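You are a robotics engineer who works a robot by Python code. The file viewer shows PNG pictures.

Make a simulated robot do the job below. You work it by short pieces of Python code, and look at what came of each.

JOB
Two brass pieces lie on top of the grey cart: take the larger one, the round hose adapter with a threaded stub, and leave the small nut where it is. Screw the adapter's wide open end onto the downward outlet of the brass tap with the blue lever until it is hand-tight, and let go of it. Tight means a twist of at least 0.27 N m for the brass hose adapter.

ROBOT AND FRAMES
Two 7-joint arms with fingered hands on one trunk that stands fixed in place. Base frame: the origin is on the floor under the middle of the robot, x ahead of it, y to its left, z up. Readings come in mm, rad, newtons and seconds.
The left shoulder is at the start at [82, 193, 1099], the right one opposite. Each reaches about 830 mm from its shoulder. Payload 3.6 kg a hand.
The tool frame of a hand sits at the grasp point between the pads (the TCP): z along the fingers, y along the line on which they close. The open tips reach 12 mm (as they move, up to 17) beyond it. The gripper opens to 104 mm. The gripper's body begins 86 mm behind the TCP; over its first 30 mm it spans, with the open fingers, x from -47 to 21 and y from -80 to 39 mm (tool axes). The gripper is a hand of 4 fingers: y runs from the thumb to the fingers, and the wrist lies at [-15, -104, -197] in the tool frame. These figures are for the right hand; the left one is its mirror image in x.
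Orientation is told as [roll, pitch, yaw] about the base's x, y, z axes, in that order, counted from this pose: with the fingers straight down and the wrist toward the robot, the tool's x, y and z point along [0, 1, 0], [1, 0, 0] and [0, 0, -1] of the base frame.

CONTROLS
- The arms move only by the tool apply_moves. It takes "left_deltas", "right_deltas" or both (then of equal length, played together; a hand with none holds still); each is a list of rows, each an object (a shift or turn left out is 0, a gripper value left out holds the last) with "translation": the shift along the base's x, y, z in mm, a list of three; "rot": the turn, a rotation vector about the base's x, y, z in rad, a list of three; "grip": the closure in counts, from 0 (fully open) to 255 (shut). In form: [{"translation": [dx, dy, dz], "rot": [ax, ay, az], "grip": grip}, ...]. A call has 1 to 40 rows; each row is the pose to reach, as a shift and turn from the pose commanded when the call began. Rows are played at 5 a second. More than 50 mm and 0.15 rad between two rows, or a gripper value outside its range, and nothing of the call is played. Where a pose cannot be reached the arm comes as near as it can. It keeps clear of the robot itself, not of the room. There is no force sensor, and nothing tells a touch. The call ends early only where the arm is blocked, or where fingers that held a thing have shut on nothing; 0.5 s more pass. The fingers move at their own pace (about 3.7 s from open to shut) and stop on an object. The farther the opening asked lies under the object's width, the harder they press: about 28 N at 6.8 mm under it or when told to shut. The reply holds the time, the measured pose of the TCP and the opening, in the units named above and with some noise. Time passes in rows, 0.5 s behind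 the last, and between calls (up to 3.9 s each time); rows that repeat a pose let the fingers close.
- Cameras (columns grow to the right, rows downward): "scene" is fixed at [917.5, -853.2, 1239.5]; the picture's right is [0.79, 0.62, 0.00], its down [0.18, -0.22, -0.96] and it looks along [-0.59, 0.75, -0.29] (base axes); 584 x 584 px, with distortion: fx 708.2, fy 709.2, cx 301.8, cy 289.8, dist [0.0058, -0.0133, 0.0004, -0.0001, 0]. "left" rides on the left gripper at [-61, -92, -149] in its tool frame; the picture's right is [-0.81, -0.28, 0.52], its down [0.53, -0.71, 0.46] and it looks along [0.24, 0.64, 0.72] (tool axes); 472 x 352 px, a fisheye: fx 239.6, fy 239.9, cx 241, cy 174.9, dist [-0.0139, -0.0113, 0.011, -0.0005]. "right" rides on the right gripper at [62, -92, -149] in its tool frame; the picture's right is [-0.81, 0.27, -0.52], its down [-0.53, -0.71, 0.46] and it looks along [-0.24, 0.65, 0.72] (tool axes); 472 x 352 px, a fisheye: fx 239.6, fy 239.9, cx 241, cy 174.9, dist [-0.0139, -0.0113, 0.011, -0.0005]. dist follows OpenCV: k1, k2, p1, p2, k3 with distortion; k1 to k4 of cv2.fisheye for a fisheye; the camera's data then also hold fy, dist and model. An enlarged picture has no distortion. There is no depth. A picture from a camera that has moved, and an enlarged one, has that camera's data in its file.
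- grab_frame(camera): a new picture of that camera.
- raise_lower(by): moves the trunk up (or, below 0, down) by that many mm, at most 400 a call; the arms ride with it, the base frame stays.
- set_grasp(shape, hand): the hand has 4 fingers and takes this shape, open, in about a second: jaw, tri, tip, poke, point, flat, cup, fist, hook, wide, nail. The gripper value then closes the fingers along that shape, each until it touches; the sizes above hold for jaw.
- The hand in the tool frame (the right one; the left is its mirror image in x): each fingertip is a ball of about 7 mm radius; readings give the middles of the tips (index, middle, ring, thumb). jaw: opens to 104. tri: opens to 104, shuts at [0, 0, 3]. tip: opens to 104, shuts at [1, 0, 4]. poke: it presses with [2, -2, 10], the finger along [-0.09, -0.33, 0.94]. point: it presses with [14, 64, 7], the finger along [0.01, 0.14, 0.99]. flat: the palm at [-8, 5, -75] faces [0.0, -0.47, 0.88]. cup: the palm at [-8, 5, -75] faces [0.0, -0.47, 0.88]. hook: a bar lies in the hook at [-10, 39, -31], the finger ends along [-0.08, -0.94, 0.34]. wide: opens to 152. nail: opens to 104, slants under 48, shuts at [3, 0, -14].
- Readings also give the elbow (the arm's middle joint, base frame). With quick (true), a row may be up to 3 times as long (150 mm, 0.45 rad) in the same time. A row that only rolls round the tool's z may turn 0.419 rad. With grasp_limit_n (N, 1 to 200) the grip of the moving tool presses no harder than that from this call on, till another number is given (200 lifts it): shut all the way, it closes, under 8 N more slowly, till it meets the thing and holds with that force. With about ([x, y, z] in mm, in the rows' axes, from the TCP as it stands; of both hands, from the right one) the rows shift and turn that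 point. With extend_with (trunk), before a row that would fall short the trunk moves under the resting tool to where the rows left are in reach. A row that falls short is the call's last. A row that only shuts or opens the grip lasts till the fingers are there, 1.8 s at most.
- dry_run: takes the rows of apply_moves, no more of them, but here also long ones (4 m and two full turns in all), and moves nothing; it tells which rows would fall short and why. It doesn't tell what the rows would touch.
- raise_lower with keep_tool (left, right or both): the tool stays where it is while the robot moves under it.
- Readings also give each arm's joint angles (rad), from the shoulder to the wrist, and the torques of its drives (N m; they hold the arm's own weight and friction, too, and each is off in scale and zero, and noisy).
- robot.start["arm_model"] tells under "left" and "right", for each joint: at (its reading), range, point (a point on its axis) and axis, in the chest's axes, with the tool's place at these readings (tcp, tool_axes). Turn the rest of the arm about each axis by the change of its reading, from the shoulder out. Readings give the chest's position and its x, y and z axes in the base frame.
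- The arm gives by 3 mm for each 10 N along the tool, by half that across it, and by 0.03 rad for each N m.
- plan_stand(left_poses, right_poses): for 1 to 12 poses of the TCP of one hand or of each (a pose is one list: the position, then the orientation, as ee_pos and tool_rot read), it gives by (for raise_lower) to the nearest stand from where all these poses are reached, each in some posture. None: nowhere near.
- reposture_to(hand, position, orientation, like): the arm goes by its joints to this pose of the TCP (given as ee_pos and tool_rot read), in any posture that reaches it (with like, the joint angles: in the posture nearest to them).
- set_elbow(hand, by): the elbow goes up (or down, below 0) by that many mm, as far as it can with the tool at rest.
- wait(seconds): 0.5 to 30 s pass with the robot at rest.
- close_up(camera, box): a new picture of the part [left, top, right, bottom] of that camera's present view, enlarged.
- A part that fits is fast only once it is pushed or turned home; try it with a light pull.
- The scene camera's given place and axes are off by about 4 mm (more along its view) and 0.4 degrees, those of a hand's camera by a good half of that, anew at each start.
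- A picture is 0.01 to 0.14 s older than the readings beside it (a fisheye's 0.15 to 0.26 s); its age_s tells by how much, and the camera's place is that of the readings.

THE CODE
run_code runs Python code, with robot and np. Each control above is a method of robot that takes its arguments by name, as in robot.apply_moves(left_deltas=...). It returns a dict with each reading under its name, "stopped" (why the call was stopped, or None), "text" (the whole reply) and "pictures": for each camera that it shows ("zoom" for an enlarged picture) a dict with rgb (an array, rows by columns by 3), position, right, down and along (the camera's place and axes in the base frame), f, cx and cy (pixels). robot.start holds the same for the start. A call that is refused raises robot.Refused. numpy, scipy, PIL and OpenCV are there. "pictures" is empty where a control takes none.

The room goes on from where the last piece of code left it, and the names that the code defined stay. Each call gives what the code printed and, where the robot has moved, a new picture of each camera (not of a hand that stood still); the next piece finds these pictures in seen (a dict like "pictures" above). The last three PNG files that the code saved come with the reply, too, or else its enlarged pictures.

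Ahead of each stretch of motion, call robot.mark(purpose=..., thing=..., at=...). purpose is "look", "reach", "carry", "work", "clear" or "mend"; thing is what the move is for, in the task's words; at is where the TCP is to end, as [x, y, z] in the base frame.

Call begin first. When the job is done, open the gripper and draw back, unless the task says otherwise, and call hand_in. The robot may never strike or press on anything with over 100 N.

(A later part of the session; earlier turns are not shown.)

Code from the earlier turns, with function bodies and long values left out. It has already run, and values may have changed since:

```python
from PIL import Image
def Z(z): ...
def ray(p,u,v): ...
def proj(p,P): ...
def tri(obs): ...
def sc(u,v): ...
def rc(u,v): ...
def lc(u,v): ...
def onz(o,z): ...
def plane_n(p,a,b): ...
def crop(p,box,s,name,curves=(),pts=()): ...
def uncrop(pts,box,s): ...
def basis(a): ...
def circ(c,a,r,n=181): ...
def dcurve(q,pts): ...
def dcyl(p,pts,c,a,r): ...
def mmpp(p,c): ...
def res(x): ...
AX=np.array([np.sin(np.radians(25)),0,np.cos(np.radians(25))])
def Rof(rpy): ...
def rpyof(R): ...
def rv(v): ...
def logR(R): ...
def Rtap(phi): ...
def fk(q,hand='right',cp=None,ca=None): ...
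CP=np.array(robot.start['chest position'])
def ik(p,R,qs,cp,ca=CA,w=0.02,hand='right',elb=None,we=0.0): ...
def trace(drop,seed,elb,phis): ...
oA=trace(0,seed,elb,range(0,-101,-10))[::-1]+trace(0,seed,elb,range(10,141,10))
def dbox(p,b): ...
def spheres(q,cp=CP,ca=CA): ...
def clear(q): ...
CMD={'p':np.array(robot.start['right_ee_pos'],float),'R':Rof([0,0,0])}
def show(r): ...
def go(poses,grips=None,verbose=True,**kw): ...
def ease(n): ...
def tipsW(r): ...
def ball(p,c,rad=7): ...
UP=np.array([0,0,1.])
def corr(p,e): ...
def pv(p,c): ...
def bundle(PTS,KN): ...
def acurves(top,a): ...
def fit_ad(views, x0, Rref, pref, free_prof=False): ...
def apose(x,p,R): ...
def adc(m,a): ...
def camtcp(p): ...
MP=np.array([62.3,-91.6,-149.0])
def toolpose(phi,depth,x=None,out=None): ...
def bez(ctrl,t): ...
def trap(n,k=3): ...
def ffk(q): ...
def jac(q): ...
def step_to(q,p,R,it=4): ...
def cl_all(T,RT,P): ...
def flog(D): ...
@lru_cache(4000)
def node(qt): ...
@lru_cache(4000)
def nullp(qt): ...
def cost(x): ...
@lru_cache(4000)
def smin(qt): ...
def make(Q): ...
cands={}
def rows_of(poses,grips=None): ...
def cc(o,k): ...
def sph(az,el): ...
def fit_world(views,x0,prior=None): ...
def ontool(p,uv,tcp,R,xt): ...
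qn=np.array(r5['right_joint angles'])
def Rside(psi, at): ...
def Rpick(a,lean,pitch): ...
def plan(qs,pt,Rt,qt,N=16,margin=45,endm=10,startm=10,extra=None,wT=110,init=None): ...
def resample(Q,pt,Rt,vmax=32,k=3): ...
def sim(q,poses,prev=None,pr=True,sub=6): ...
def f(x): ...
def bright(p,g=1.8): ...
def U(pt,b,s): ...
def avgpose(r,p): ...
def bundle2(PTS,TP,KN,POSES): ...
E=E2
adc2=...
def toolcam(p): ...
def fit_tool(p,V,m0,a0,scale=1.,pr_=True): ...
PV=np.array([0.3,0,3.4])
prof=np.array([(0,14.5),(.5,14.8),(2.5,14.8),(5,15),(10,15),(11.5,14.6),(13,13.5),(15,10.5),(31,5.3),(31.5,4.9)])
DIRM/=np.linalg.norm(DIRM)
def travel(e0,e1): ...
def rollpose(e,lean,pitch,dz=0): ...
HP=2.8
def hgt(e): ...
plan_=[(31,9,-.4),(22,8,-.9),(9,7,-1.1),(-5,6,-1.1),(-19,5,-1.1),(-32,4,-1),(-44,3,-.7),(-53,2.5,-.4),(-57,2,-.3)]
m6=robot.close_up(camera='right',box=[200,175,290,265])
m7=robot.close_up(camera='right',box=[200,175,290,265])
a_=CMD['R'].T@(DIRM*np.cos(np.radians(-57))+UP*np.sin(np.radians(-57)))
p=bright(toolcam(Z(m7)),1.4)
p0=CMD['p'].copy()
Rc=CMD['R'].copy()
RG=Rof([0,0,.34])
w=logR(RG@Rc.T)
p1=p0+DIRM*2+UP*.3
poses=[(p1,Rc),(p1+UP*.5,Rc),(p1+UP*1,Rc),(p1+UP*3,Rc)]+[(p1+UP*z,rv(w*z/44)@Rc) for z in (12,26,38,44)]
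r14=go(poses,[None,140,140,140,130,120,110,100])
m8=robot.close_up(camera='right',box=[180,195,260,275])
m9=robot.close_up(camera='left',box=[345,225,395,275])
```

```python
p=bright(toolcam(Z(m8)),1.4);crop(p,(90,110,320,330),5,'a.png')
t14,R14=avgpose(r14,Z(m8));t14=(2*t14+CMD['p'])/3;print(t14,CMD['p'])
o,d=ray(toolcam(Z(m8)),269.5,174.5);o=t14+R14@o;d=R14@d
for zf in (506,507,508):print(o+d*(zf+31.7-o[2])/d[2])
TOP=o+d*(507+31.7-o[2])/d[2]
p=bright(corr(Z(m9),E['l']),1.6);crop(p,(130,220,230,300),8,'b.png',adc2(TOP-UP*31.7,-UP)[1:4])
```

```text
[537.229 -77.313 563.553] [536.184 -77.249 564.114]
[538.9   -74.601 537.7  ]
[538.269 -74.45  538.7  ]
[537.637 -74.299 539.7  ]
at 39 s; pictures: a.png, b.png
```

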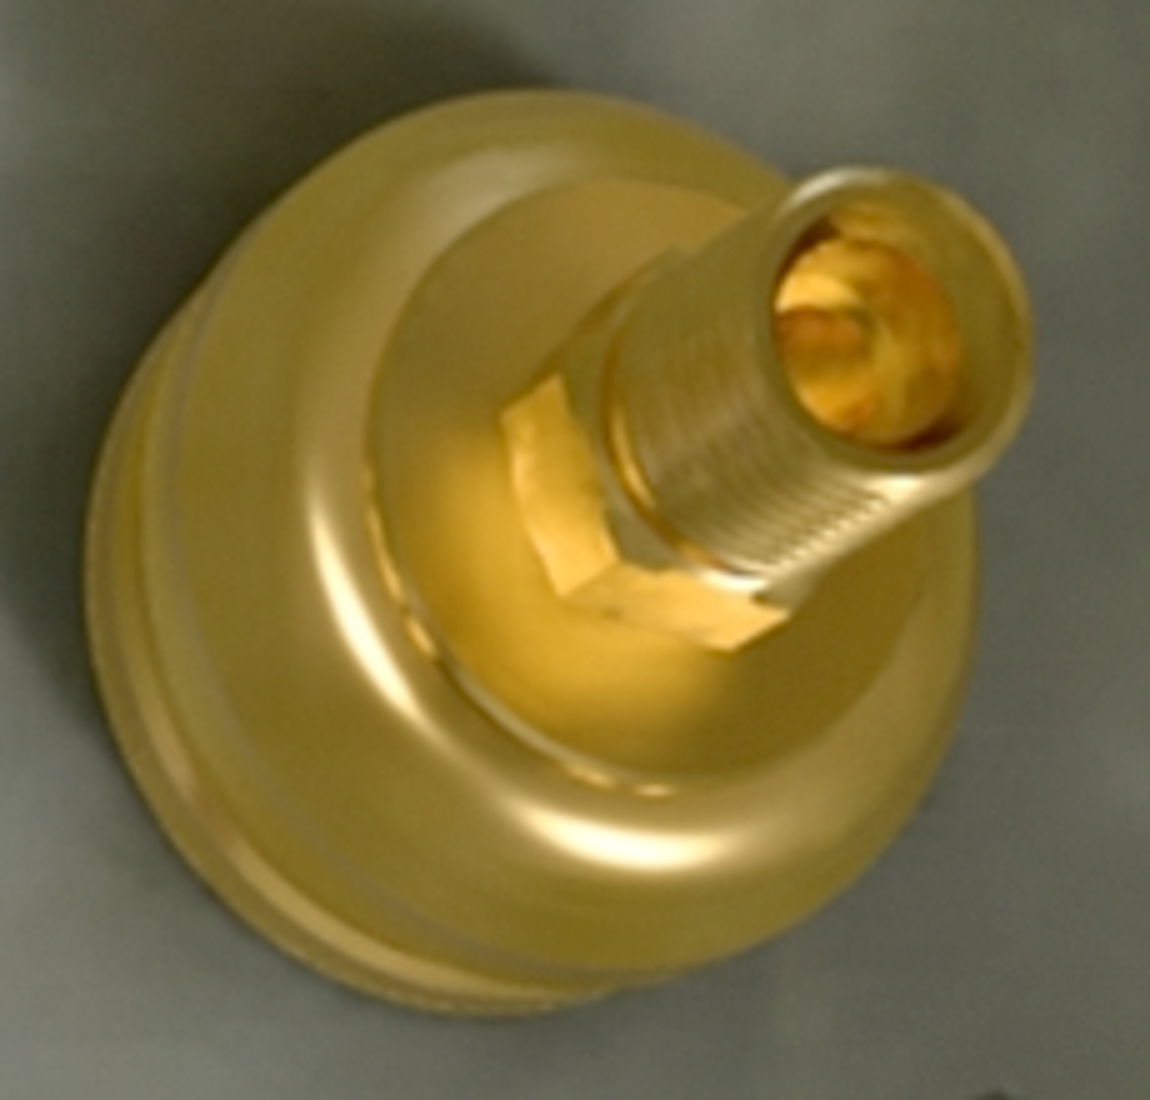

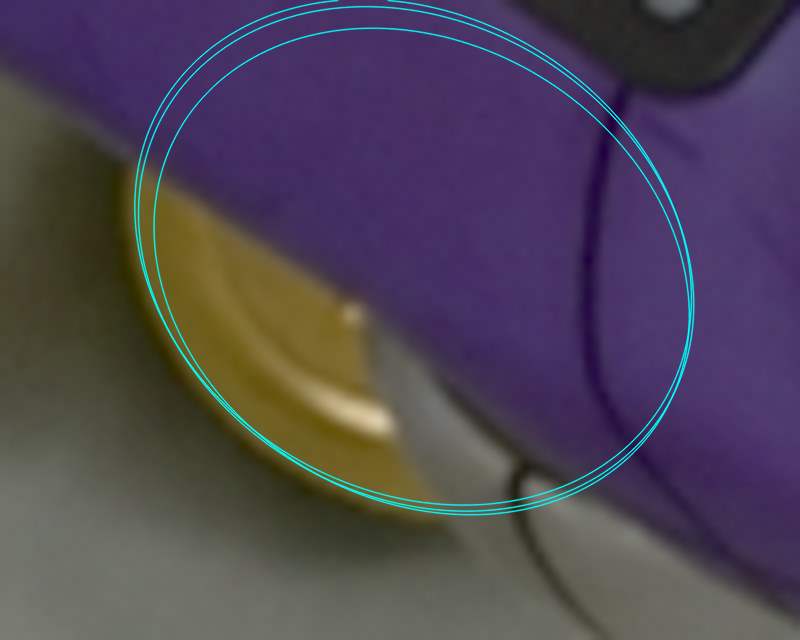

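```python
G3=np.array([537.0,-73.9,520.3])
robot.mark(purpose='mend',thing='brass hose adapter',at=[float(v) for v in G3])
r=robot.set_grasp(shape='tri',hand='right')
p0=CMD['p'].copy();ctrl=np.array([p0,G3+UP*28,G3+UP*14,G3])
r15=go([(bez(ctrl,t),RG) for t in ease(12)],list(np.linspace(14,166,12)))
n1_=robot.close_up(camera='right',box=[200,175,290,265])
PROF2=[(0.4,14.8),(9.6,15.1),(14.8,10.45),(31.5,5.3)]
def adc3(m,a): return [circ(np.array(m)-np.array(a)*h,a,r_) for h,r_ in PROF2]
p=bright(toolcam(Z(n1_)),1.4);crop(p,(40,30,400,472),3,'a.png',adc3([-.3,.8,13.2],UP)+[ball(p,c) for c in np.array(r15['right_fingertips'])[[0,1,3]]])
print(camtcp(Z(n1_))[0])
```

```text
t 43.8 stopped None
  right_ee_pos [536.6, -75.1, 520.6]
  right_tool_rot [-0.002, -0.004, 0.337]
  right_opening 37.4
  right_fingertips [[9.4, 25.3, 4.5], [-9.2, 24.8, 3.8], [-25.4, -7.1, -54.9], [0.1, -25.8, 3.7]]
  right_joint angles [0.874, 0.213, -0.627, 1.189, 0.215, -0.696, 0.227]
  right_joint torques [8.67, -0.38, 2.39, 7.24, -0.08, 0.72, 0.06]
  right_elbow [197.0, -245.2, 812.0]
  chest position [65.2, -0.7, 1109.6]
[536.842 -73.792 521.028]
at 44 s; pictures: scene, right, a.png
```

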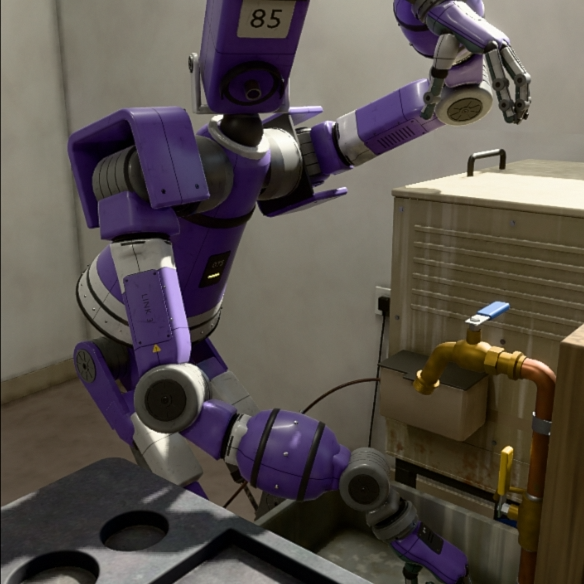

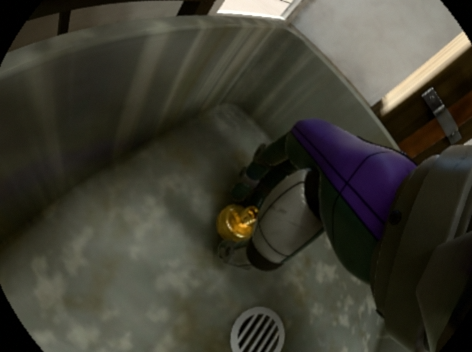

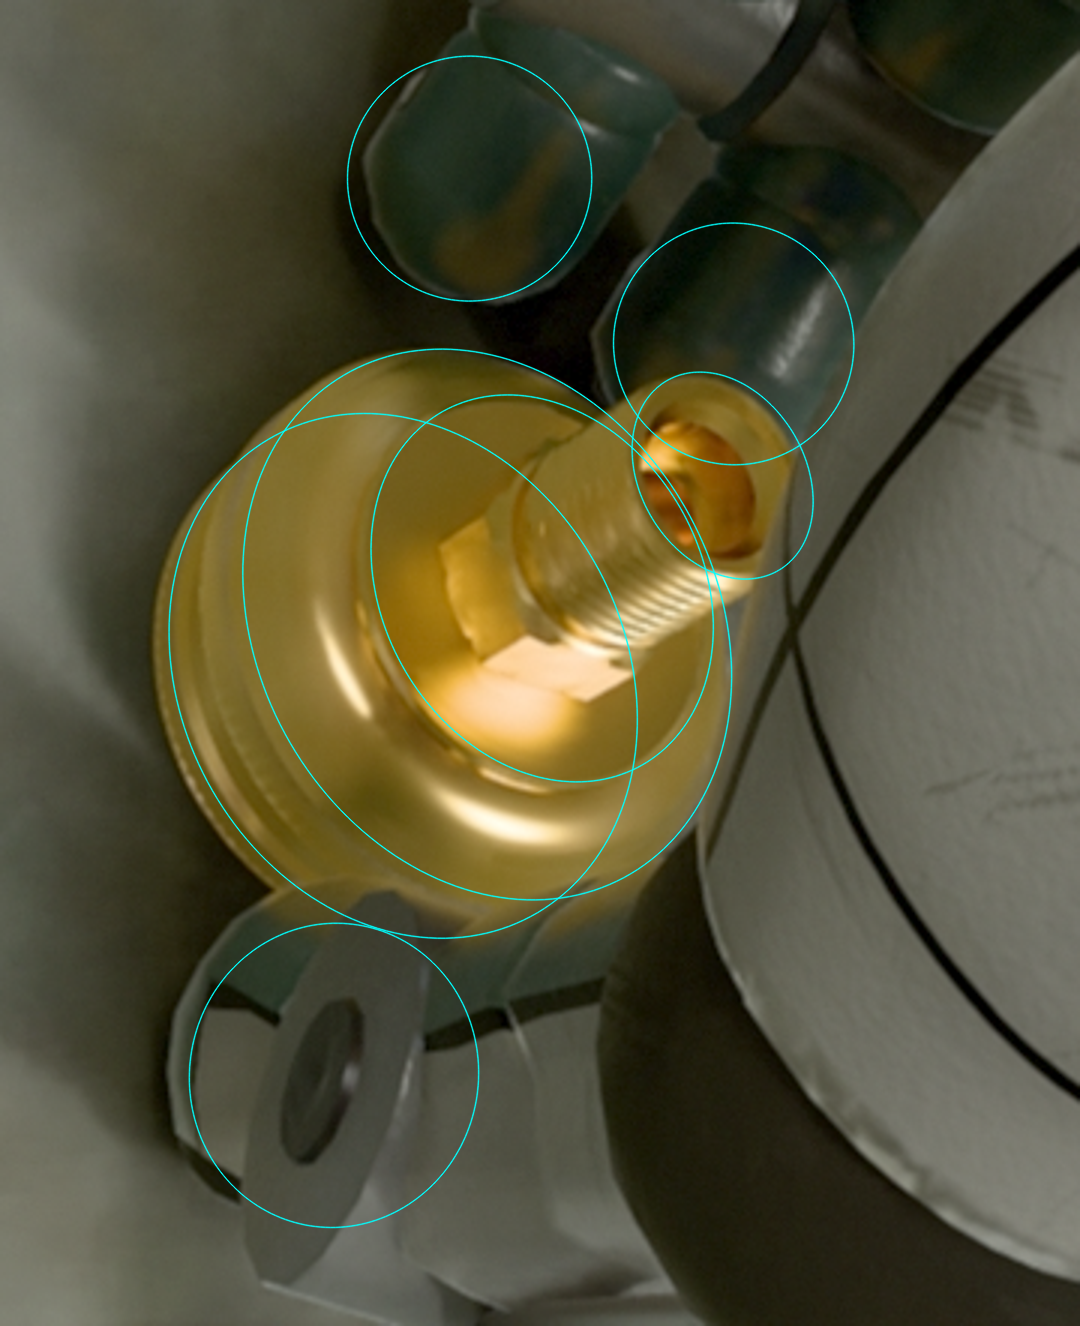

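```python
G4=G3+[0,0.1,-1.7]
r16=go([(G4,RG)]*4,[172,181,190,196],grasp_limit_n=7.9)
n2_=robot.close_up(camera='right',box=[200,175,290,265])
p=bright(toolcam(Z(n2_)),1.4);crop(p,(40,30,400,472),3,'a.png',adc3([-.3,.8,12.2],UP)+[ball(p,c) for c in np.array(r16['right_fingertips'])[[0,1,3]]])
print(camtcp(Z(n2_))[0])
```

```text
t 45.2 stopped None
  right_ee_pos [537.8, -72.9, 519.9]
  right_tool_rot [-0.001, -0.004, 0.337]
  right_opening 27.9
  right_fingertips [[8.9, 20.1, 4.4], [-8.8, 21.4, 3.4], [-25.1, -6.1, -64.1], [-0.2, -18.9, 2.3]]
  right_joint angles [0.874, 0.209, -0.627, 1.183, 0.211, -0.693, 0.227]
  right_joint torques [7.29, 0.21, 2.09, 5.93, -0.22, 0.26, 0.04]
  right_elbow [194.8, -242.1, 809.6]
  chest position [65.1, -0.7, 1109.6]
[537.883 -73.433 519.455]
at 45 s; pictures: scene, right, a.png
```

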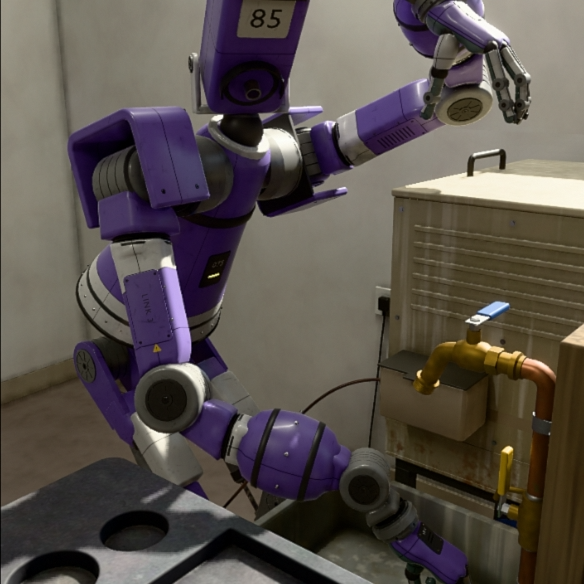

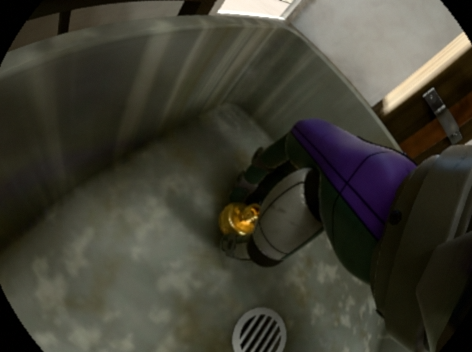

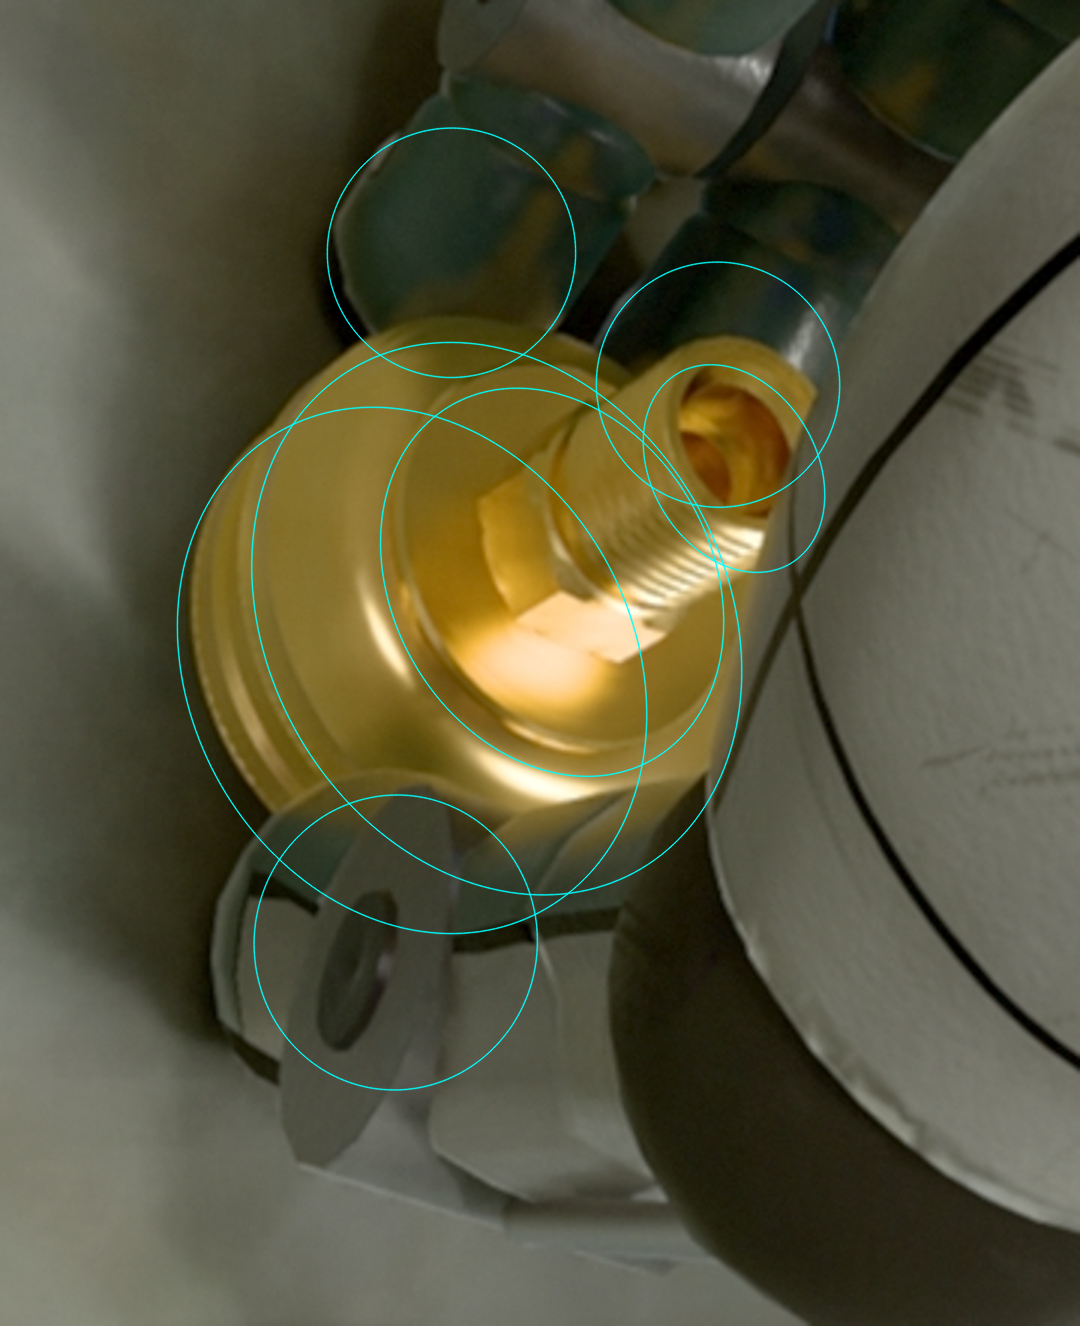

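```python
def camgap(q):
    T,R,P,A=ffk(q);c=T+R@MP-P[5];s_=-c@A[4];return round(s_),round(np.linalg.norm(c+s_*A[4]))
print('at -75 real',camgap(qn),[(o[0],camgap(o[1])) for o in oA if -80<=o[0]<=110])
OUT=np.array([538.9,-149.5,887.3]);xa=np.array([-.3,1.8,11.8,0,0]);PHI0=-50
pe,Re=toolpose(PHI0,-13);q16=np.array(r16['right_joint angles'])
L2=G4+[-2,-3,36];lift=[(G4+[0,0,4],RG),(G4+[0,0,12],RG),(G4+[-1,-1,24],RG),(L2,RG)]
qs=sim(q16,lift,pr=False)
qt,*_=ik(pe,Re,[o[1] for o in oA if o[0]==-50][0],CP)
def ex(Q,T): return np.r_[3*np.maximum(0,Q[1:,5]+.5),np.maximum(0,-190-T[:,1])/20,np.maximum(0,T[:,0]-560)/20,(T[-2]-(pe-AX*22))/8]
Q4=plan(qs,pe,Re,qt,extra=ex,endm=0,startm=25)
save=dict(CMD);CMD['p']=L2;up=resample(Q4,pe,Re);print(len(up));sim(qs,up+[toolpose(f,3) for f in (-50,-10,30,60,90,110)]);CMD.update(save)
print(robot.dry_run(right_deltas=rows_of(lift[-1:]+up+[toolpose(f,3) for f in (-50,-10,30,60,90,110)]))['text'])
```

```text
at -75 real (80, 45) [(-80, (77, 51)), (-70, (76, 51)), (-60, (76, 52)), (-50, (74, 55)), (-40, (71, 59)), (-30, (66, 65)), (-20, (58, 71)), (-10, (48, 78)), (0, (35, 85)), (10, (20, 90)), (20, (3, 92)), (30, (-15, 91)), (40, (-33, 86)), (50, (-50, 77)), (60, (-60, 69)), (70, (-67, 63)), (80, (-72, 57)), (90, (-75, 53)), (100, (-74, 54)), (110, (-70, 60))]
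plan cost 1.3220068282196693
29
[535. -78. 557.] 3 0.035 [ 0.85  0.26 -0.62  1.37  0.2  -0.84  0.24] 0.0 [ 190. -257.  812.] 0 floor 37.0
[534. -82. 562.] 6 0.07 [ 0.85  0.27 -0.64  1.4   0.16 -0.86  0.22] 0.0 [ 189. -260.  812.] 0 floor 42.0
[533. -87. 570.] 9 0.105 [ 0.85  0.28 -0.67  1.45  0.09 -0.9   0.2 ] 0.0 [ 187. -263.  812.] 0 floor 50.0
[531. -94. 580.] 12 0.14 [ 0.85  0.3  -0.71  1.51  0.01 -0.95  0.17] 0.0 [ 186. -268.  813.] 12 cbox 59.0
[ 530. -100.  591.] 12 0.14 [ 0.85  0.32 -0.76  1.56 -0.08 -1.    0.14] 0.0 [ 185. -273.  814.] 12 cbox 60.0
[ 528. -107.  601.] 13 0.139 [ 0.85  0.34 -0.8   1.6  -0.16 -1.05  0.09] 0.0 [ 185. -277.  815.] 12 cbox 63.0
[ 526. -113.  612.] 13 0.139 [ 0.85  0.36 -0.85  1.64 -0.23 -1.09  0.05] 0.0 [ 184. -281.  816.] 13 cbox 64.0
[ 524. -120.  623.] 13 0.139 [ 0.86  0.37 -0.9   1.67 -0.31 -1.13 -0.  ] 0.0 [ 184. -286.  818.] 13 cbox 58.0
[ 522. -126.  634.] 13 0.139 [ 0.87  0.39 -0.95  1.69 -0.38 -1.18 -0.06] 0.0 [ 185. -290.  819.] 13 cbox 53.0
[ 520. -131.  646.] 13 0.139 [ 0.87  0.41 -1.    1.72 -0.46 -1.22 -0.12] 0.0 [ 185. -294.  821.] 13 cbox 49.0
[ 518. -137.  658.] 13 0.139 [ 0.88  0.42 -1.05  1.73 -0.53 -1.26 -0.18] 0.0 [ 186. -299.  823.] 13 cbox 46.0
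[ 516. -142.  670.] 13 0.139 [ 0.89  0.44 -1.1   1.75 -0.59 -1.29 -0.25] 0.0 [ 187. -303.  825.] 13 cbox 45.0
[ 514. -147.  682.] 13 0.139 [ 0.9   0.45 -1.14  1.75 -0.66 -1.33 -0.32] 0.0 [ 188. -306.  827.] 13 cbox 45.0
[ 513. -150.  694.] 13 0.139 [ 0.91  0.46 -1.19  1.75 -0.72 -1.37 -0.4 ] 0.0 [ 190. -308.  828.] 13 cbox 45.0
[ 511. -154.  706.] 13 0.139 [ 0.93  0.46 -1.23  1.75 -0.79 -1.42 -0.48] 0.0 [ 193. -308.  829.] 13 cbox 45.0
[ 509. -156.  719.] 13 0.139 [ 0.94  0.46 -1.27  1.73 -0.84 -1.46 -0.56] 0.0 [ 196. -308.  831.] 13 cbox 45.0
[ 508. -158.  731.] 13 0.139 [ 0.96  0.46 -1.31  1.71 -0.9  -1.51 -0.65] 0.0 [ 199. -308.  832.] 13 cbox 45.0
[ 507. -159.  744.] 13 0.139 [ 0.97  0.46 -1.34  1.69 -0.96 -1.55 -0.73] 0.0 [ 203. -307.  833.] 13 cbox 46.0
[ 506. -159.  757.] 13 0.139 [ 0.99  0.46 -1.37  1.67 -1.01 -1.59 -0.83] 0.0 [ 206. -307.  835.] 13 cbox 46.0
[ 506. -159.  770.] 13 0.14 [ 1.01  0.46 -1.4   1.65 -1.05 -1.62 -0.92] 0.0 [ 211. -306.  837.] 13 cbox 46.0
[ 506. -159.  783.] 13 0.139 [ 1.03  0.45 -1.42  1.62 -1.1  -1.67 -1.02] 0.0 [ 216. -304.  838.] 13 cbox 45.0
[ 507. -157.  796.] 13 0.139 [ 1.05  0.43 -1.44  1.58 -1.14 -1.71 -1.12] 0.0 [ 222. -298.  839.] 13 cbox 40.0
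[ 509. -154.  809.] 13 0.14 [ 1.07  0.41 -1.45  1.53 -1.18 -1.76 -1.22] 0.0 [ 229. -292.  840.] 13 cbox 34.0
[ 511. -152.  822.] 13 0.139 [ 1.1   0.39 -1.46  1.48 -1.22 -1.8  -1.32] 0.0 [ 236. -285.  842.] 13 cbox 30.0
[ 515. -150.  835.] 13 0.139 [ 1.13  0.37 -1.47  1.42 -1.25 -1.84 -1.42] 0.0 [ 243. -280.  845.] 13 cbox 29.0
[ 519. -148.  847.] 13 0.139 [ 1.15  0.36 -1.48  1.37 -1.29 -1.87 -1.51] 0.0 [ 251. -276.  848.] 1 tap 23.0
[ 523. -148.  856.] 10 0.104 [ 1.18  0.35 -1.49  1.32 -1.31 -1.89 -1.58] 0.0 [ 257. -273.  851.] 1 tap 16.0
[ 526. -148.  862.] 7 0.07 [ 1.19  0.35 -1.49  1.3  -1.33 -1.9  -1.62] 0.0 [ 260. -272.  854.] 1 tap 11.0
[ 527. -148.  865.] 3 0.035 [ 1.2   0.35 -1.49  1.28 -1.34 -1.91 -1.65] 0.0 [ 262. -272.  855.] 1 tap 9.0
[ 534. -148.  880.] 16 0.0 [ 1.22  0.36 -1.49  1.32 -1.33 -1.9  -1.68] 0.0 [ 267. -277.  861.] 0 tap -1.0
[ 534. -149.  880.] 1 0.698 [ 1.25  0.6  -1.59  1.62 -1.36 -1.59 -1.16] 0.0 [ 253. -346.  885.] 0 tap -1.0
[ 534. -151.  880.] 1 0.698 [ 1.35  0.77 -1.73  1.64 -1.61 -1.36 -0.4 ] 0.0 [ 251. -389.  921.] 0 tap -1.0
[ 535. -151.  880.] 1 0.524 [ 1.44  0.77 -1.84  1.47 -1.9  -1.41  0.26] 0.0 [ 264. -390.  936.] 0 tap -1.0
[ 535. -151.  879.] 1 0.524 [ 1.49  0.65 -1.91  1.16 -2.09 -1.69  0.86] 0.0 [ 287. -360.  930.] 0 tap 3.0
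[ 536. -151.  879.] 1 0.349 [ 1.48  0.51 -1.92  0.88 -2.13 -1.94  1.25] 0.0 [ 301. -321.  914.] 0 tap 2.0
every row is in reach
right fingertips at the last pose, as now bent (base frame): [[539.0, -129.0, 882.0], [524.0, -135.0, 889.0], [490.0, -166.0, 830.0], [543.0, -169.0, 878.0]]
at 45 s; pictures: scene
```

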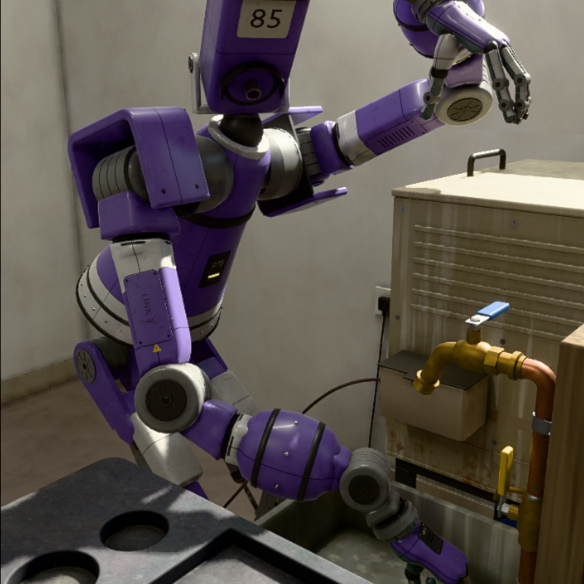

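```python
def camclear(q):
    T,R,cl,P=node(tuple(q));ax=(P[5]-P[4])/np.linalg.norm(P[5]-P[4]);return np.linalg.norm(T+R@MP-(P[5]-105*ax))-58
for PHI0 in (-30,-20):
    pe,Re=toolpose(PHI0,-13)
    qt,*_=ik(pe,Re,[o[1] for o in oA if o[0]==PHI0][0],CP)
    def ex(Q,T): return np.r_[3*np.maximum(0,Q[1:,5]+.45),np.maximum(0,-200-T[:,1])/20,np.maximum(0,T[:,0]-570)/20,(T[-2]-(pe-AX*22))/8,[max(0,20-camclear(q))/12 for q in Q]]
    Q4=plan(qs,pe,Re,qt,extra=ex,endm=0,startm=25)
    save=dict(CMD);CMD['p']=L2;up=resample(Q4,pe,Re);qe=sim(qs,up,pr=PHI0==-20);print(PHI0,len(up),qe,camclear(qe),camgap(qe));CMD.update(save)
    cands[PHI0]=up
    print(robot.dry_run(right_deltas=rows_of(lift[-1:]+up+[toolpose(f,3) for f in (PHI0,30,70,110)]))['text'][:200])
```

```text
plan cost 1.31770418186141
-30 29 [ 0.781  0.319 -0.87   1.461 -1.825 -1.31  -1.41 ] 18.80415170791626 (65, 65)
every row is in reach
right fingertips at the last pose, as now bent (base frame): [[539.0, -129.0, 882.0], [524.0, -135.0, 889.0], [490.0, -166.0, 830.0], [543.0, -169.0, 878.0]]
plan cost 1.208403381875948
[535. -78. 558.] 3 0.034 [ 0.84  0.26 -0.62  1.38  0.2  -0.82  0.24] 0.0 [ 187. -258.  811.] 0 floor 38.0
[535. -81. 564.] 7 0.068 [ 0.82  0.28 -0.63  1.42  0.14 -0.81  0.24] 0.0 [ 181. -263.  810.] 1 floor 44.0
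[536. -85. 574.] 11 0.103 [ 0.79  0.3  -0.64  1.48  0.05 -0.79  0.24] 0.0 [ 171. -268.  808.] 1 floor 52.0
[536. -91. 587.] 14 0.137 [ 0.75  0.32 -0.65  1.55 -0.07 -0.77  0.23] 0.0 [ 160. -274.  806.] 1 floor 64.0
[536. -96. 601.] 15 0.136 [ 0.72  0.33 -0.66  1.61 -0.21 -0.76  0.22] 0.0 [ 149. -277.  805.] 12 rim1 68.0
[ 536. -102.  615.] 15 0.136 [ 0.69  0.33 -0.67  1.66 -0.34 -0.76  0.21] 0.0 [ 140. -279.  803.] 12 rim1 60.0
[ 536. -107.  630.] 16 0.136 [ 0.67  0.34 -0.68  1.7  -0.47 -0.78  0.19] 0.0 [ 133. -279.  802.] 12 rim1 54.0
[ 535. -111.  645.] 16 0.136 [ 0.65  0.34 -0.7   1.73 -0.6  -0.81  0.16] 0.0 [ 129. -279.  801.] 12 rim1 49.0
[ 534. -116.  660.] 16 0.136 [ 0.64  0.34 -0.73  1.75 -0.71 -0.84  0.12] 0.0 [ 126. -278.  801.] 12 rim1 46.0
[ 533. -120.  675.] 16 0.136 [ 0.64  0.34 -0.76  1.76 -0.81 -0.89  0.07] 0.0 [ 125. -278.  800.] 12 rim1 45.0
[ 532. -124.  689.] 15 0.136 [ 0.65  0.34 -0.79  1.77 -0.9  -0.94  0.01] 0.0 [ 126. -277.  800.] 12 rim1 45.0
[ 530. -128.  703.] 15 0.137 [ 0.65  0.34 -0.82  1.77 -0.98 -0.99 -0.06] 0.0 [ 127. -276.  800.] 12 rim1 45.0
[ 528. -131.  716.] 14 0.137 [ 0.66  0.34 -0.85  1.77 -1.06 -1.03 -0.12] 0.0 [ 129. -276.  800.] 12 rim1 45.0
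[ 526. -135.  728.] 13 0.137 [ 0.67  0.34 -0.88  1.75 -1.14 -1.07 -0.19] 0.0 [ 130. -275.  801.] 12 rim1 45.0
[ 523. -137.  740.] 12 0.137 [ 0.68  0.34 -0.9   1.74 -1.21 -1.11 -0.26] 0.0 [ 132. -276.  801.] 12 rim1 45.0
[ 521. -140.  751.] 12 0.137 [ 0.69  0.34 -0.93  1.72 -1.27 -1.14 -0.33] 0.0 [ 134. -276.  801.] 13 cbox 45.0
[ 519. -142.  762.] 11 0.138 [ 0.7   0.35 -0.95  1.7  -1.33 -1.17 -0.41] 0.0 [ 137. -277.  802.] 13 cbox 45.0
[ 516. -144.  773.] 11 0.138 [ 0.71  0.35 -0.96  1.67 -1.39 -1.2  -0.49] 0.0 [ 139. -277.  803.] 13 cbox 45.0
[ 515. -145.  783.] 11 0.138 [ 0.72  0.35 -0.98  1.65 -1.44 -1.23 -0.58] 0.0 [ 142. -278.  803.] 13 cbox 45.0
[ 513. -147.  794.] 11 0.138 [ 0.73  0.35 -0.99  1.63 -1.49 -1.26 -0.67] 0.0 [ 145. -279.  804.] 13 cbox 46.0
[ 513. -147.  805.] 11 0.138 [ 0.74  0.36 -1.    1.61 -1.53 -1.28 -0.76] 0.0 [ 149. -280.  805.] 13 cbox 48.0
[ 513. -148.  815.] 11 0.138 [ 0.75  0.37 -1.    1.59 -1.58 -1.3  -0.86] 0.0 [ 152. -282.  807.] 13 rim1 48.0
[ 513. -149.  826.] 11 0.138 [ 0.77  0.38 -1.01  1.57 -1.61 -1.31 -0.95] 0.0 [ 156. -285.  809.] 1 tap 44.0
[ 515. -149.  837.] 11 0.138 [ 0.78  0.39 -1.01  1.56 -1.65 -1.32 -1.05] 0.0 [ 160. -289.  811.] 1 tap 35.0
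[ 518. -149.  848.] 12 0.137 [ 0.8   0.4  -1.01  1.54 -1.68 -1.32 -1.15] 0.0 [ 165. -293.  814.] 1 tap 27.0
[ 522. -149.  857.] 9 0.103 [ 0.82  0.42 -1.    1.54 -1.71 -1.31 -1.22] 0.0 [ 169. -297.  817.] 1 tap 20.0
[ 525. -149.  863.] 7 0.069 [ 0.83  0.43 -1.    1.53 -1.72 -1.31 -1.27] 0.0 [ 172. -300.  818.] 1 tap 16.0
[ 527. -149.  866.] 3 0.034 [ 0.83  0.43 -1.    1.53 -1.73 -1.31 -1.29] 0.0 [ 174. -301.  820.] 0 tap 13.0
-20 28 [ 0.835  0.431 -1.001  1.527 -1.726 -1.307 -1.293] 18.818576583555725 (65, 65)
every row is in reach
right fingertips at the last pose, as now bent (base frame): [[539.0, -129.0, 882.0], [524.0, -135.0, 889.0], [490.0, -166.0, 830.0], [543.0, -169.0, 878.0]]
at 45 s; pictures: scene
```

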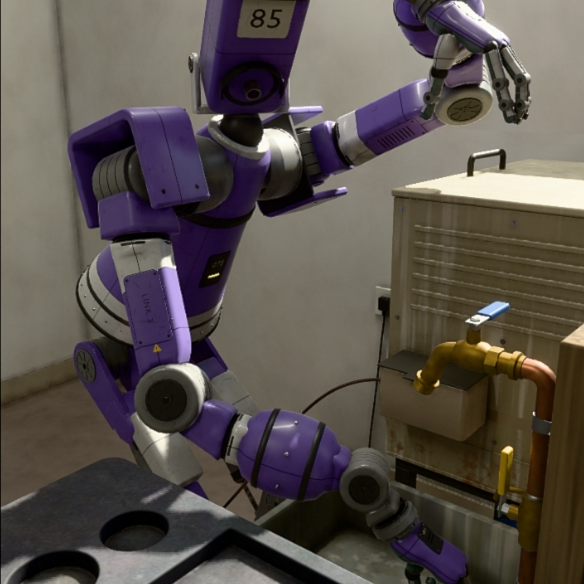

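```python
PHI0=-30;pe,Re=toolpose(PHI0,-13);up=cands[-30]
robot.mark(purpose='carry',thing='brass hose adapter',at=[float(v) for v in toolpose(PHI0,0)[0]])
r17=go(lift)
n3_=robot.close_up(camera='right',box=[200,175,290,265]);n4_=robot.close_up(camera='scene',box=[380,504,460,584])
def pair(za,zb,name,cs=(),box=(60,90,330,340),s=3):
    ims=[]
    for z in (za,zb):
        crop(bright(toolcam(Z(z)),1.4),box,s,name,cs);ims.append(np.array(Image.open(name)))
    Image.fromarray(np.hstack(ims)).save(name)
pair(n2_,n3_,'a.png',adc3([-.1,2.3,11.4],UP))
crop(bright(Z(n4_)),(0,200,584,584),2,'b.png')
sim(r17['right_joint angles'],up);
```

```text
t 46.4 stopped None
  right_ee_pos [535.1, -77.9, 555.5]
  right_tool_rot [-0.002, -0.004, 0.337]
  right_opening 27.3
  right_fingertips [[8.9, 20.1, 4.4], [-8.9, 20.6, 2.8], [-24.8, -3.9, -65.4], [-0.2, -18.9, 2.3]]
  right_joint angles [0.846, 0.257, -0.609, 1.363, 0.218, -0.824, 0.243]
  right_joint torques [9.09, 0.17, 2.76, 7.28, 0.0, 0.75, 0.01]
  right_elbow [186.6, -253.9, 810.6]
  chest position [65.2, -0.7, 1109.6]
[535. -78. 558.] 3 0.034 [ 0.84  0.26 -0.62  1.38  0.2  -0.81  0.24] 0.0 [ 187. -258.  811.] 1 floor 38.0
[536. -81. 564.] 7 0.069 [ 0.82  0.28 -0.62  1.42  0.15 -0.79  0.24] 0.0 [ 180. -263.  810.] 1 floor 43.0
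[538. -86. 573.] 11 0.103 [ 0.79  0.3  -0.63  1.48  0.06 -0.76  0.23] 0.0 [ 170. -269.  808.] 1 floor 51.0
[539. -92. 587.] 14 0.137 [ 0.75  0.32 -0.63  1.54 -0.06 -0.72  0.23] 0.0 [ 158. -274.  806.] 1 floor 63.0
[541. -97. 600.] 15 0.137 [ 0.71  0.33 -0.63  1.6  -0.2  -0.7   0.22] 0.0 [ 147. -277.  804.] 12 rim1 67.0
[ 542. -103.  614.] 15 0.137 [ 0.67  0.33 -0.63  1.64 -0.35 -0.69  0.21] 0.0 [ 136. -277.  802.] 12 rim1 59.0
[ 543. -108.  629.] 16 0.137 [ 0.65  0.32 -0.64  1.67 -0.49 -0.69  0.2 ] 0.0 [ 128. -275.  800.] 12 rim1 53.0
[ 543. -113.  644.] 16 0.137 [ 0.63  0.31 -0.64  1.7  -0.63 -0.71  0.17] 0.0 [ 122. -273.  799.] 12 rim1 49.0
[ 543. -118.  659.] 16 0.137 [ 0.62  0.31 -0.66  1.72 -0.75 -0.74  0.14] 0.0 [ 119. -271.  798.] 12 rim1 46.0
[ 543. -122.  673.] 15 0.137 [ 0.61  0.3  -0.68  1.73 -0.86 -0.79  0.1 ] 0.0 [ 118. -268.  797.] 12 rim1 45.0
[ 542. -126.  688.] 15 0.137 [ 0.62  0.3  -0.71  1.73 -0.96 -0.83  0.04] 0.0 [ 118. -267.  796.] 12 rim1 45.0
[ 540. -130.  701.] 14 0.137 [ 0.62  0.29 -0.74  1.73 -1.04 -0.88 -0.02] 0.0 [ 119. -265.  796.] 12 rim1 45.0
[ 538. -134.  714.] 13 0.138 [ 0.63  0.29 -0.76  1.73 -1.12 -0.93 -0.08] 0.0 [ 120. -264.  796.] 12 rim1 45.0
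[ 536. -137.  725.] 12 0.138 [ 0.63  0.29 -0.79  1.71 -1.2  -0.97 -0.15] 0.0 [ 122. -263.  796.] 12 rim1 45.0
[ 533. -140.  736.] 12 0.138 [ 0.64  0.29 -0.82  1.7  -1.27 -1.01 -0.22] 0.0 [ 123. -263.  796.] 12 rim1 45.0
[ 529. -142.  747.] 11 0.138 [ 0.65  0.3  -0.84  1.68 -1.34 -1.05 -0.29] 0.0 [ 125. -264.  797.] 13 cbox 46.0
[ 526. -144.  757.] 11 0.138 [ 0.65  0.3  -0.86  1.66 -1.4  -1.08 -0.37] 0.0 [ 126. -264.  797.] 13 cbox 45.0
[ 523. -146.  767.] 11 0.138 [ 0.66  0.3  -0.87  1.64 -1.45 -1.12 -0.46] 0.0 [ 128. -265.  797.] 13 cbox 45.0
[ 520. -148.  777.] 10 0.138 [ 0.67  0.3  -0.88  1.62 -1.5  -1.15 -0.55] 0.0 [ 130. -265.  798.] 13 cbox 45.0
[ 518. -149.  787.] 10 0.138 [ 0.68  0.3  -0.89  1.6  -1.55 -1.18 -0.64] 0.0 [ 132. -265.  798.] 13 cbox 45.0
[ 516. -149.  797.] 10 0.138 [ 0.68  0.3  -0.9   1.58 -1.59 -1.21 -0.74] 0.0 [ 135. -264.  798.] 13 cbox 45.0
[ 514. -149.  807.] 10 0.139 [ 0.69  0.3  -0.9   1.56 -1.63 -1.23 -0.84] 0.0 [ 138. -263.  799.] 13 cbox 45.0
[ 514. -149.  817.] 10 0.139 [ 0.71  0.3  -0.9   1.54 -1.67 -1.26 -0.94] 0.0 [ 141. -263.  799.] 13 rim1 43.0
[ 514. -149.  828.] 10 0.138 [ 0.72  0.3  -0.89  1.52 -1.71 -1.28 -1.05] 0.0 [ 145. -263.  800.] 1 tap 42.0
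[ 516. -149.  838.] 11 0.138 [ 0.73  0.3  -0.89  1.5  -1.75 -1.29 -1.15] 0.0 [ 149. -264.  801.] 1 tap 34.0
[ 519. -149.  849.] 11 0.138 [ 0.75  0.31 -0.88  1.48 -1.78 -1.3  -1.25] 0.0 [ 154. -266.  803.] 1 tap 25.0
[ 522. -149.  857.] 9 0.104 [ 0.76  0.31 -0.87  1.47 -1.81 -1.31 -1.33] 0.0 [ 158. -267.  804.] 1 tap 19.0
[ 525. -149.  863.] 6 0.069 [ 0.77  0.31 -0.87  1.46 -1.82 -1.31 -1.38] 0.0 [ 161. -269.  805.] 1 tap 14.0
[ 527. -149.  866.] 3 0.034 [ 0.78  0.32 -0.87  1.46 -1.83 -1.31 -1.41] 0.0 [ 163. -270.  806.] 1 tap 12.0
at 46 s; pictures: scene, right, a.png, b.png
```

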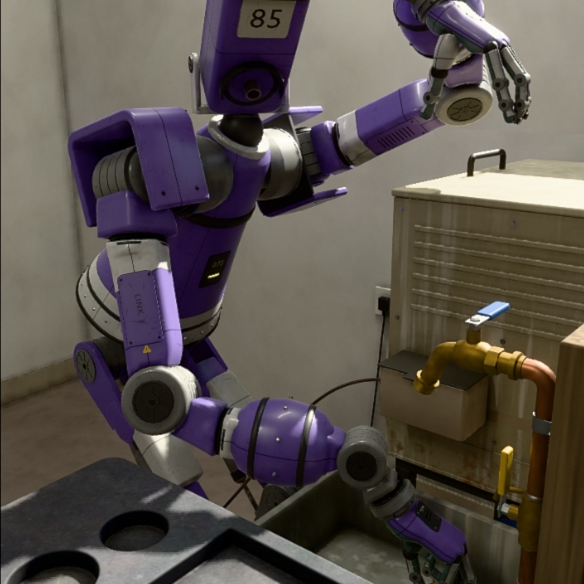

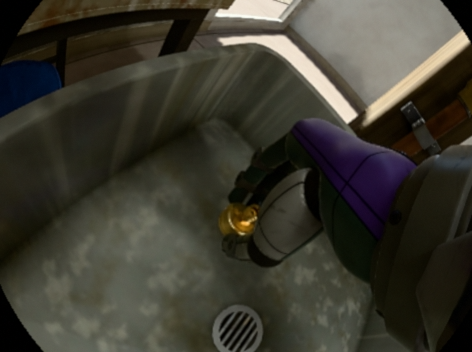

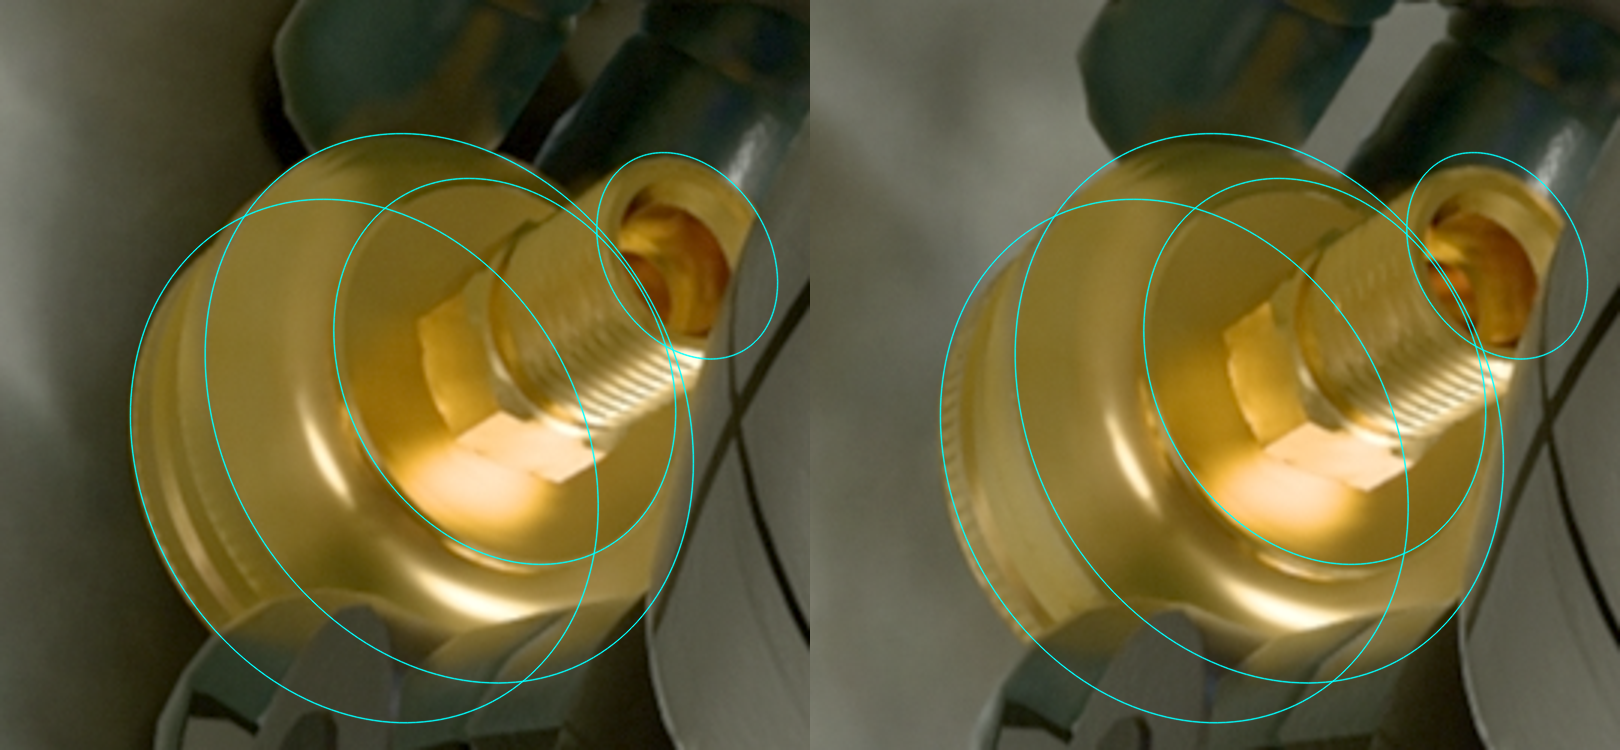

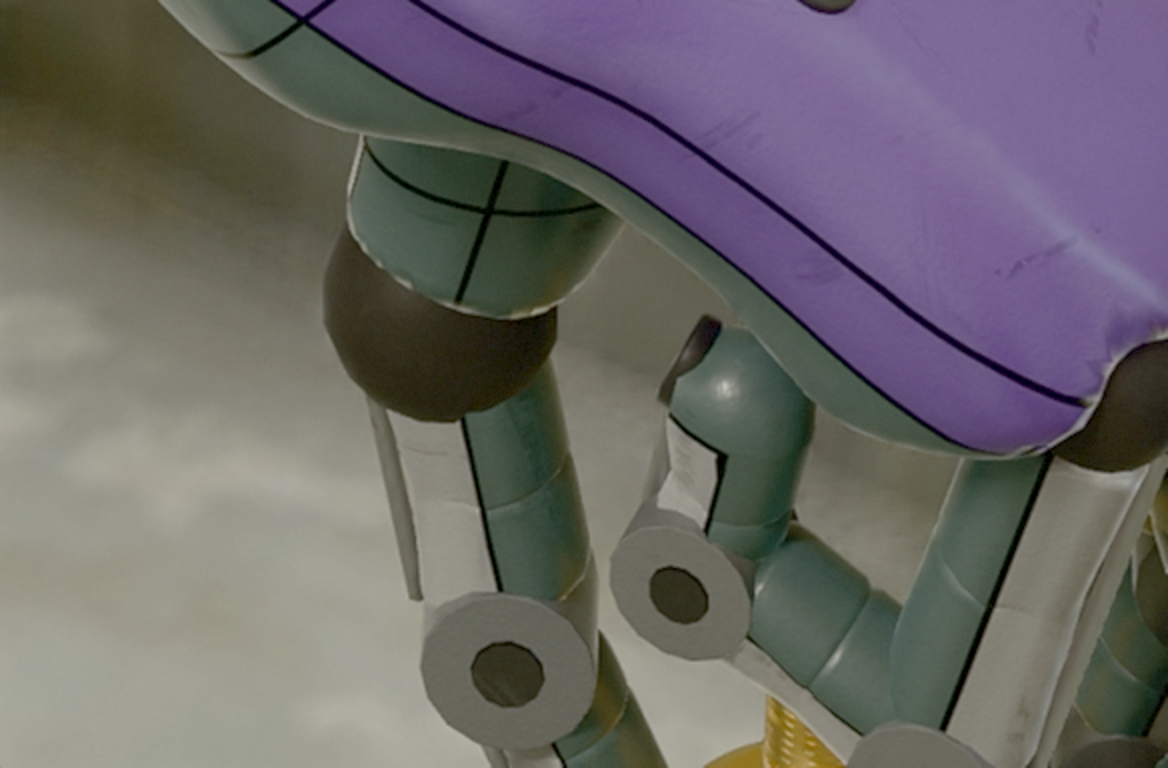

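```python
r18=go(up[:11])
n5_=robot.close_up(camera='right',box=[200,175,290,265])
pair(n3_,n5_,'a.png',adc3([-.1,2.0,11.6],UP))
```

```text
t 49.2 stopped None
  right_ee_pos [541.9, -126.1, 690.5]
  right_tool_rot [-1.19, -0.07, 0.797]
  right_opening 27.0
  right_fingertips [[8.9, 20.1, 4.4], [-8.9, 20.6, 2.8], [-24.8, -3.9, -65.4], [-0.2, -18.9, 2.3]]
  right_joint angles [0.618, 0.302, -0.714, 1.738, -0.958, -0.838, 0.049]
  right_joint torques [5.68, -0.01, 2.03, 8.0, -1.04, 0.39, 0.1]
  right_elbow [118.7, -267.4, 796.2]
  chest position [65.2, -0.7, 1110.3]
at 49 s; pictures: scene, right, a.png
```

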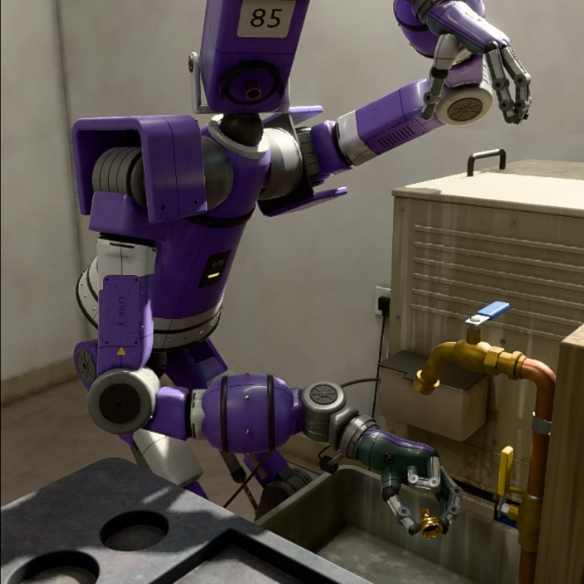

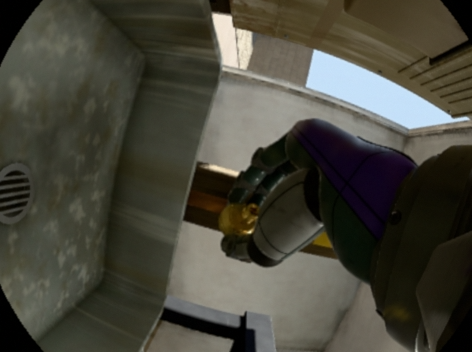

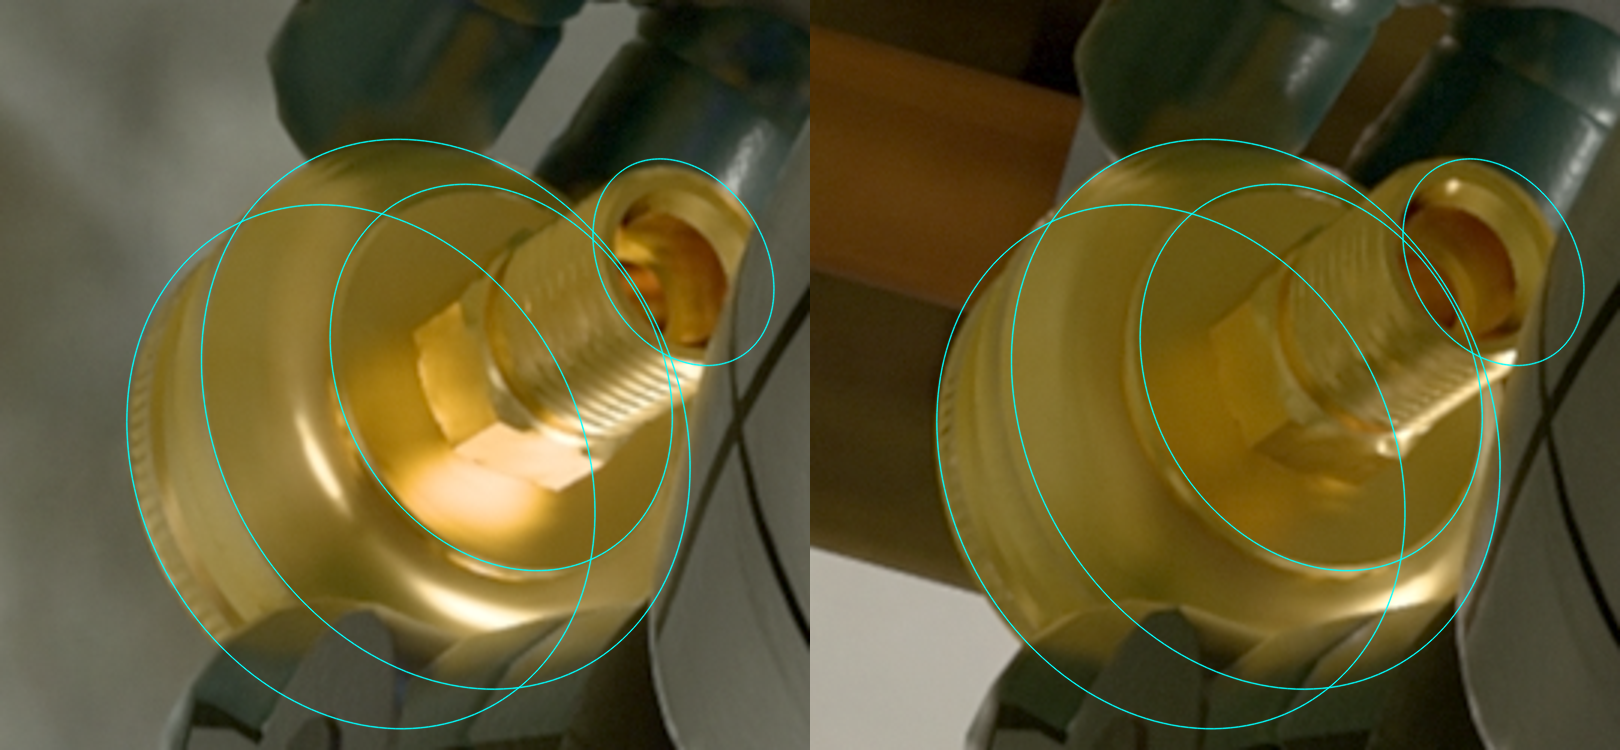

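```python
n6_=robot.close_up(camera='scene',box=[385,475,475,565])
t18,R18=avgpose(r18,Z(n5_));print(t18,CMD['p'])
p=bright(corr(Z(n6_),E['s']),1.6);crop(p,(130,180,470,450),4,'a.png')
crop(p,(130,180,470,450),3,'b.png',adc3(t18+R18@[-.1,2,11.8],R18[:,2])[:1])
```

```text
[ 542.599 -125.764  690.226] [ 541.886 -126.44   687.673]
at 49 s; pictures: a.png, b.png
```

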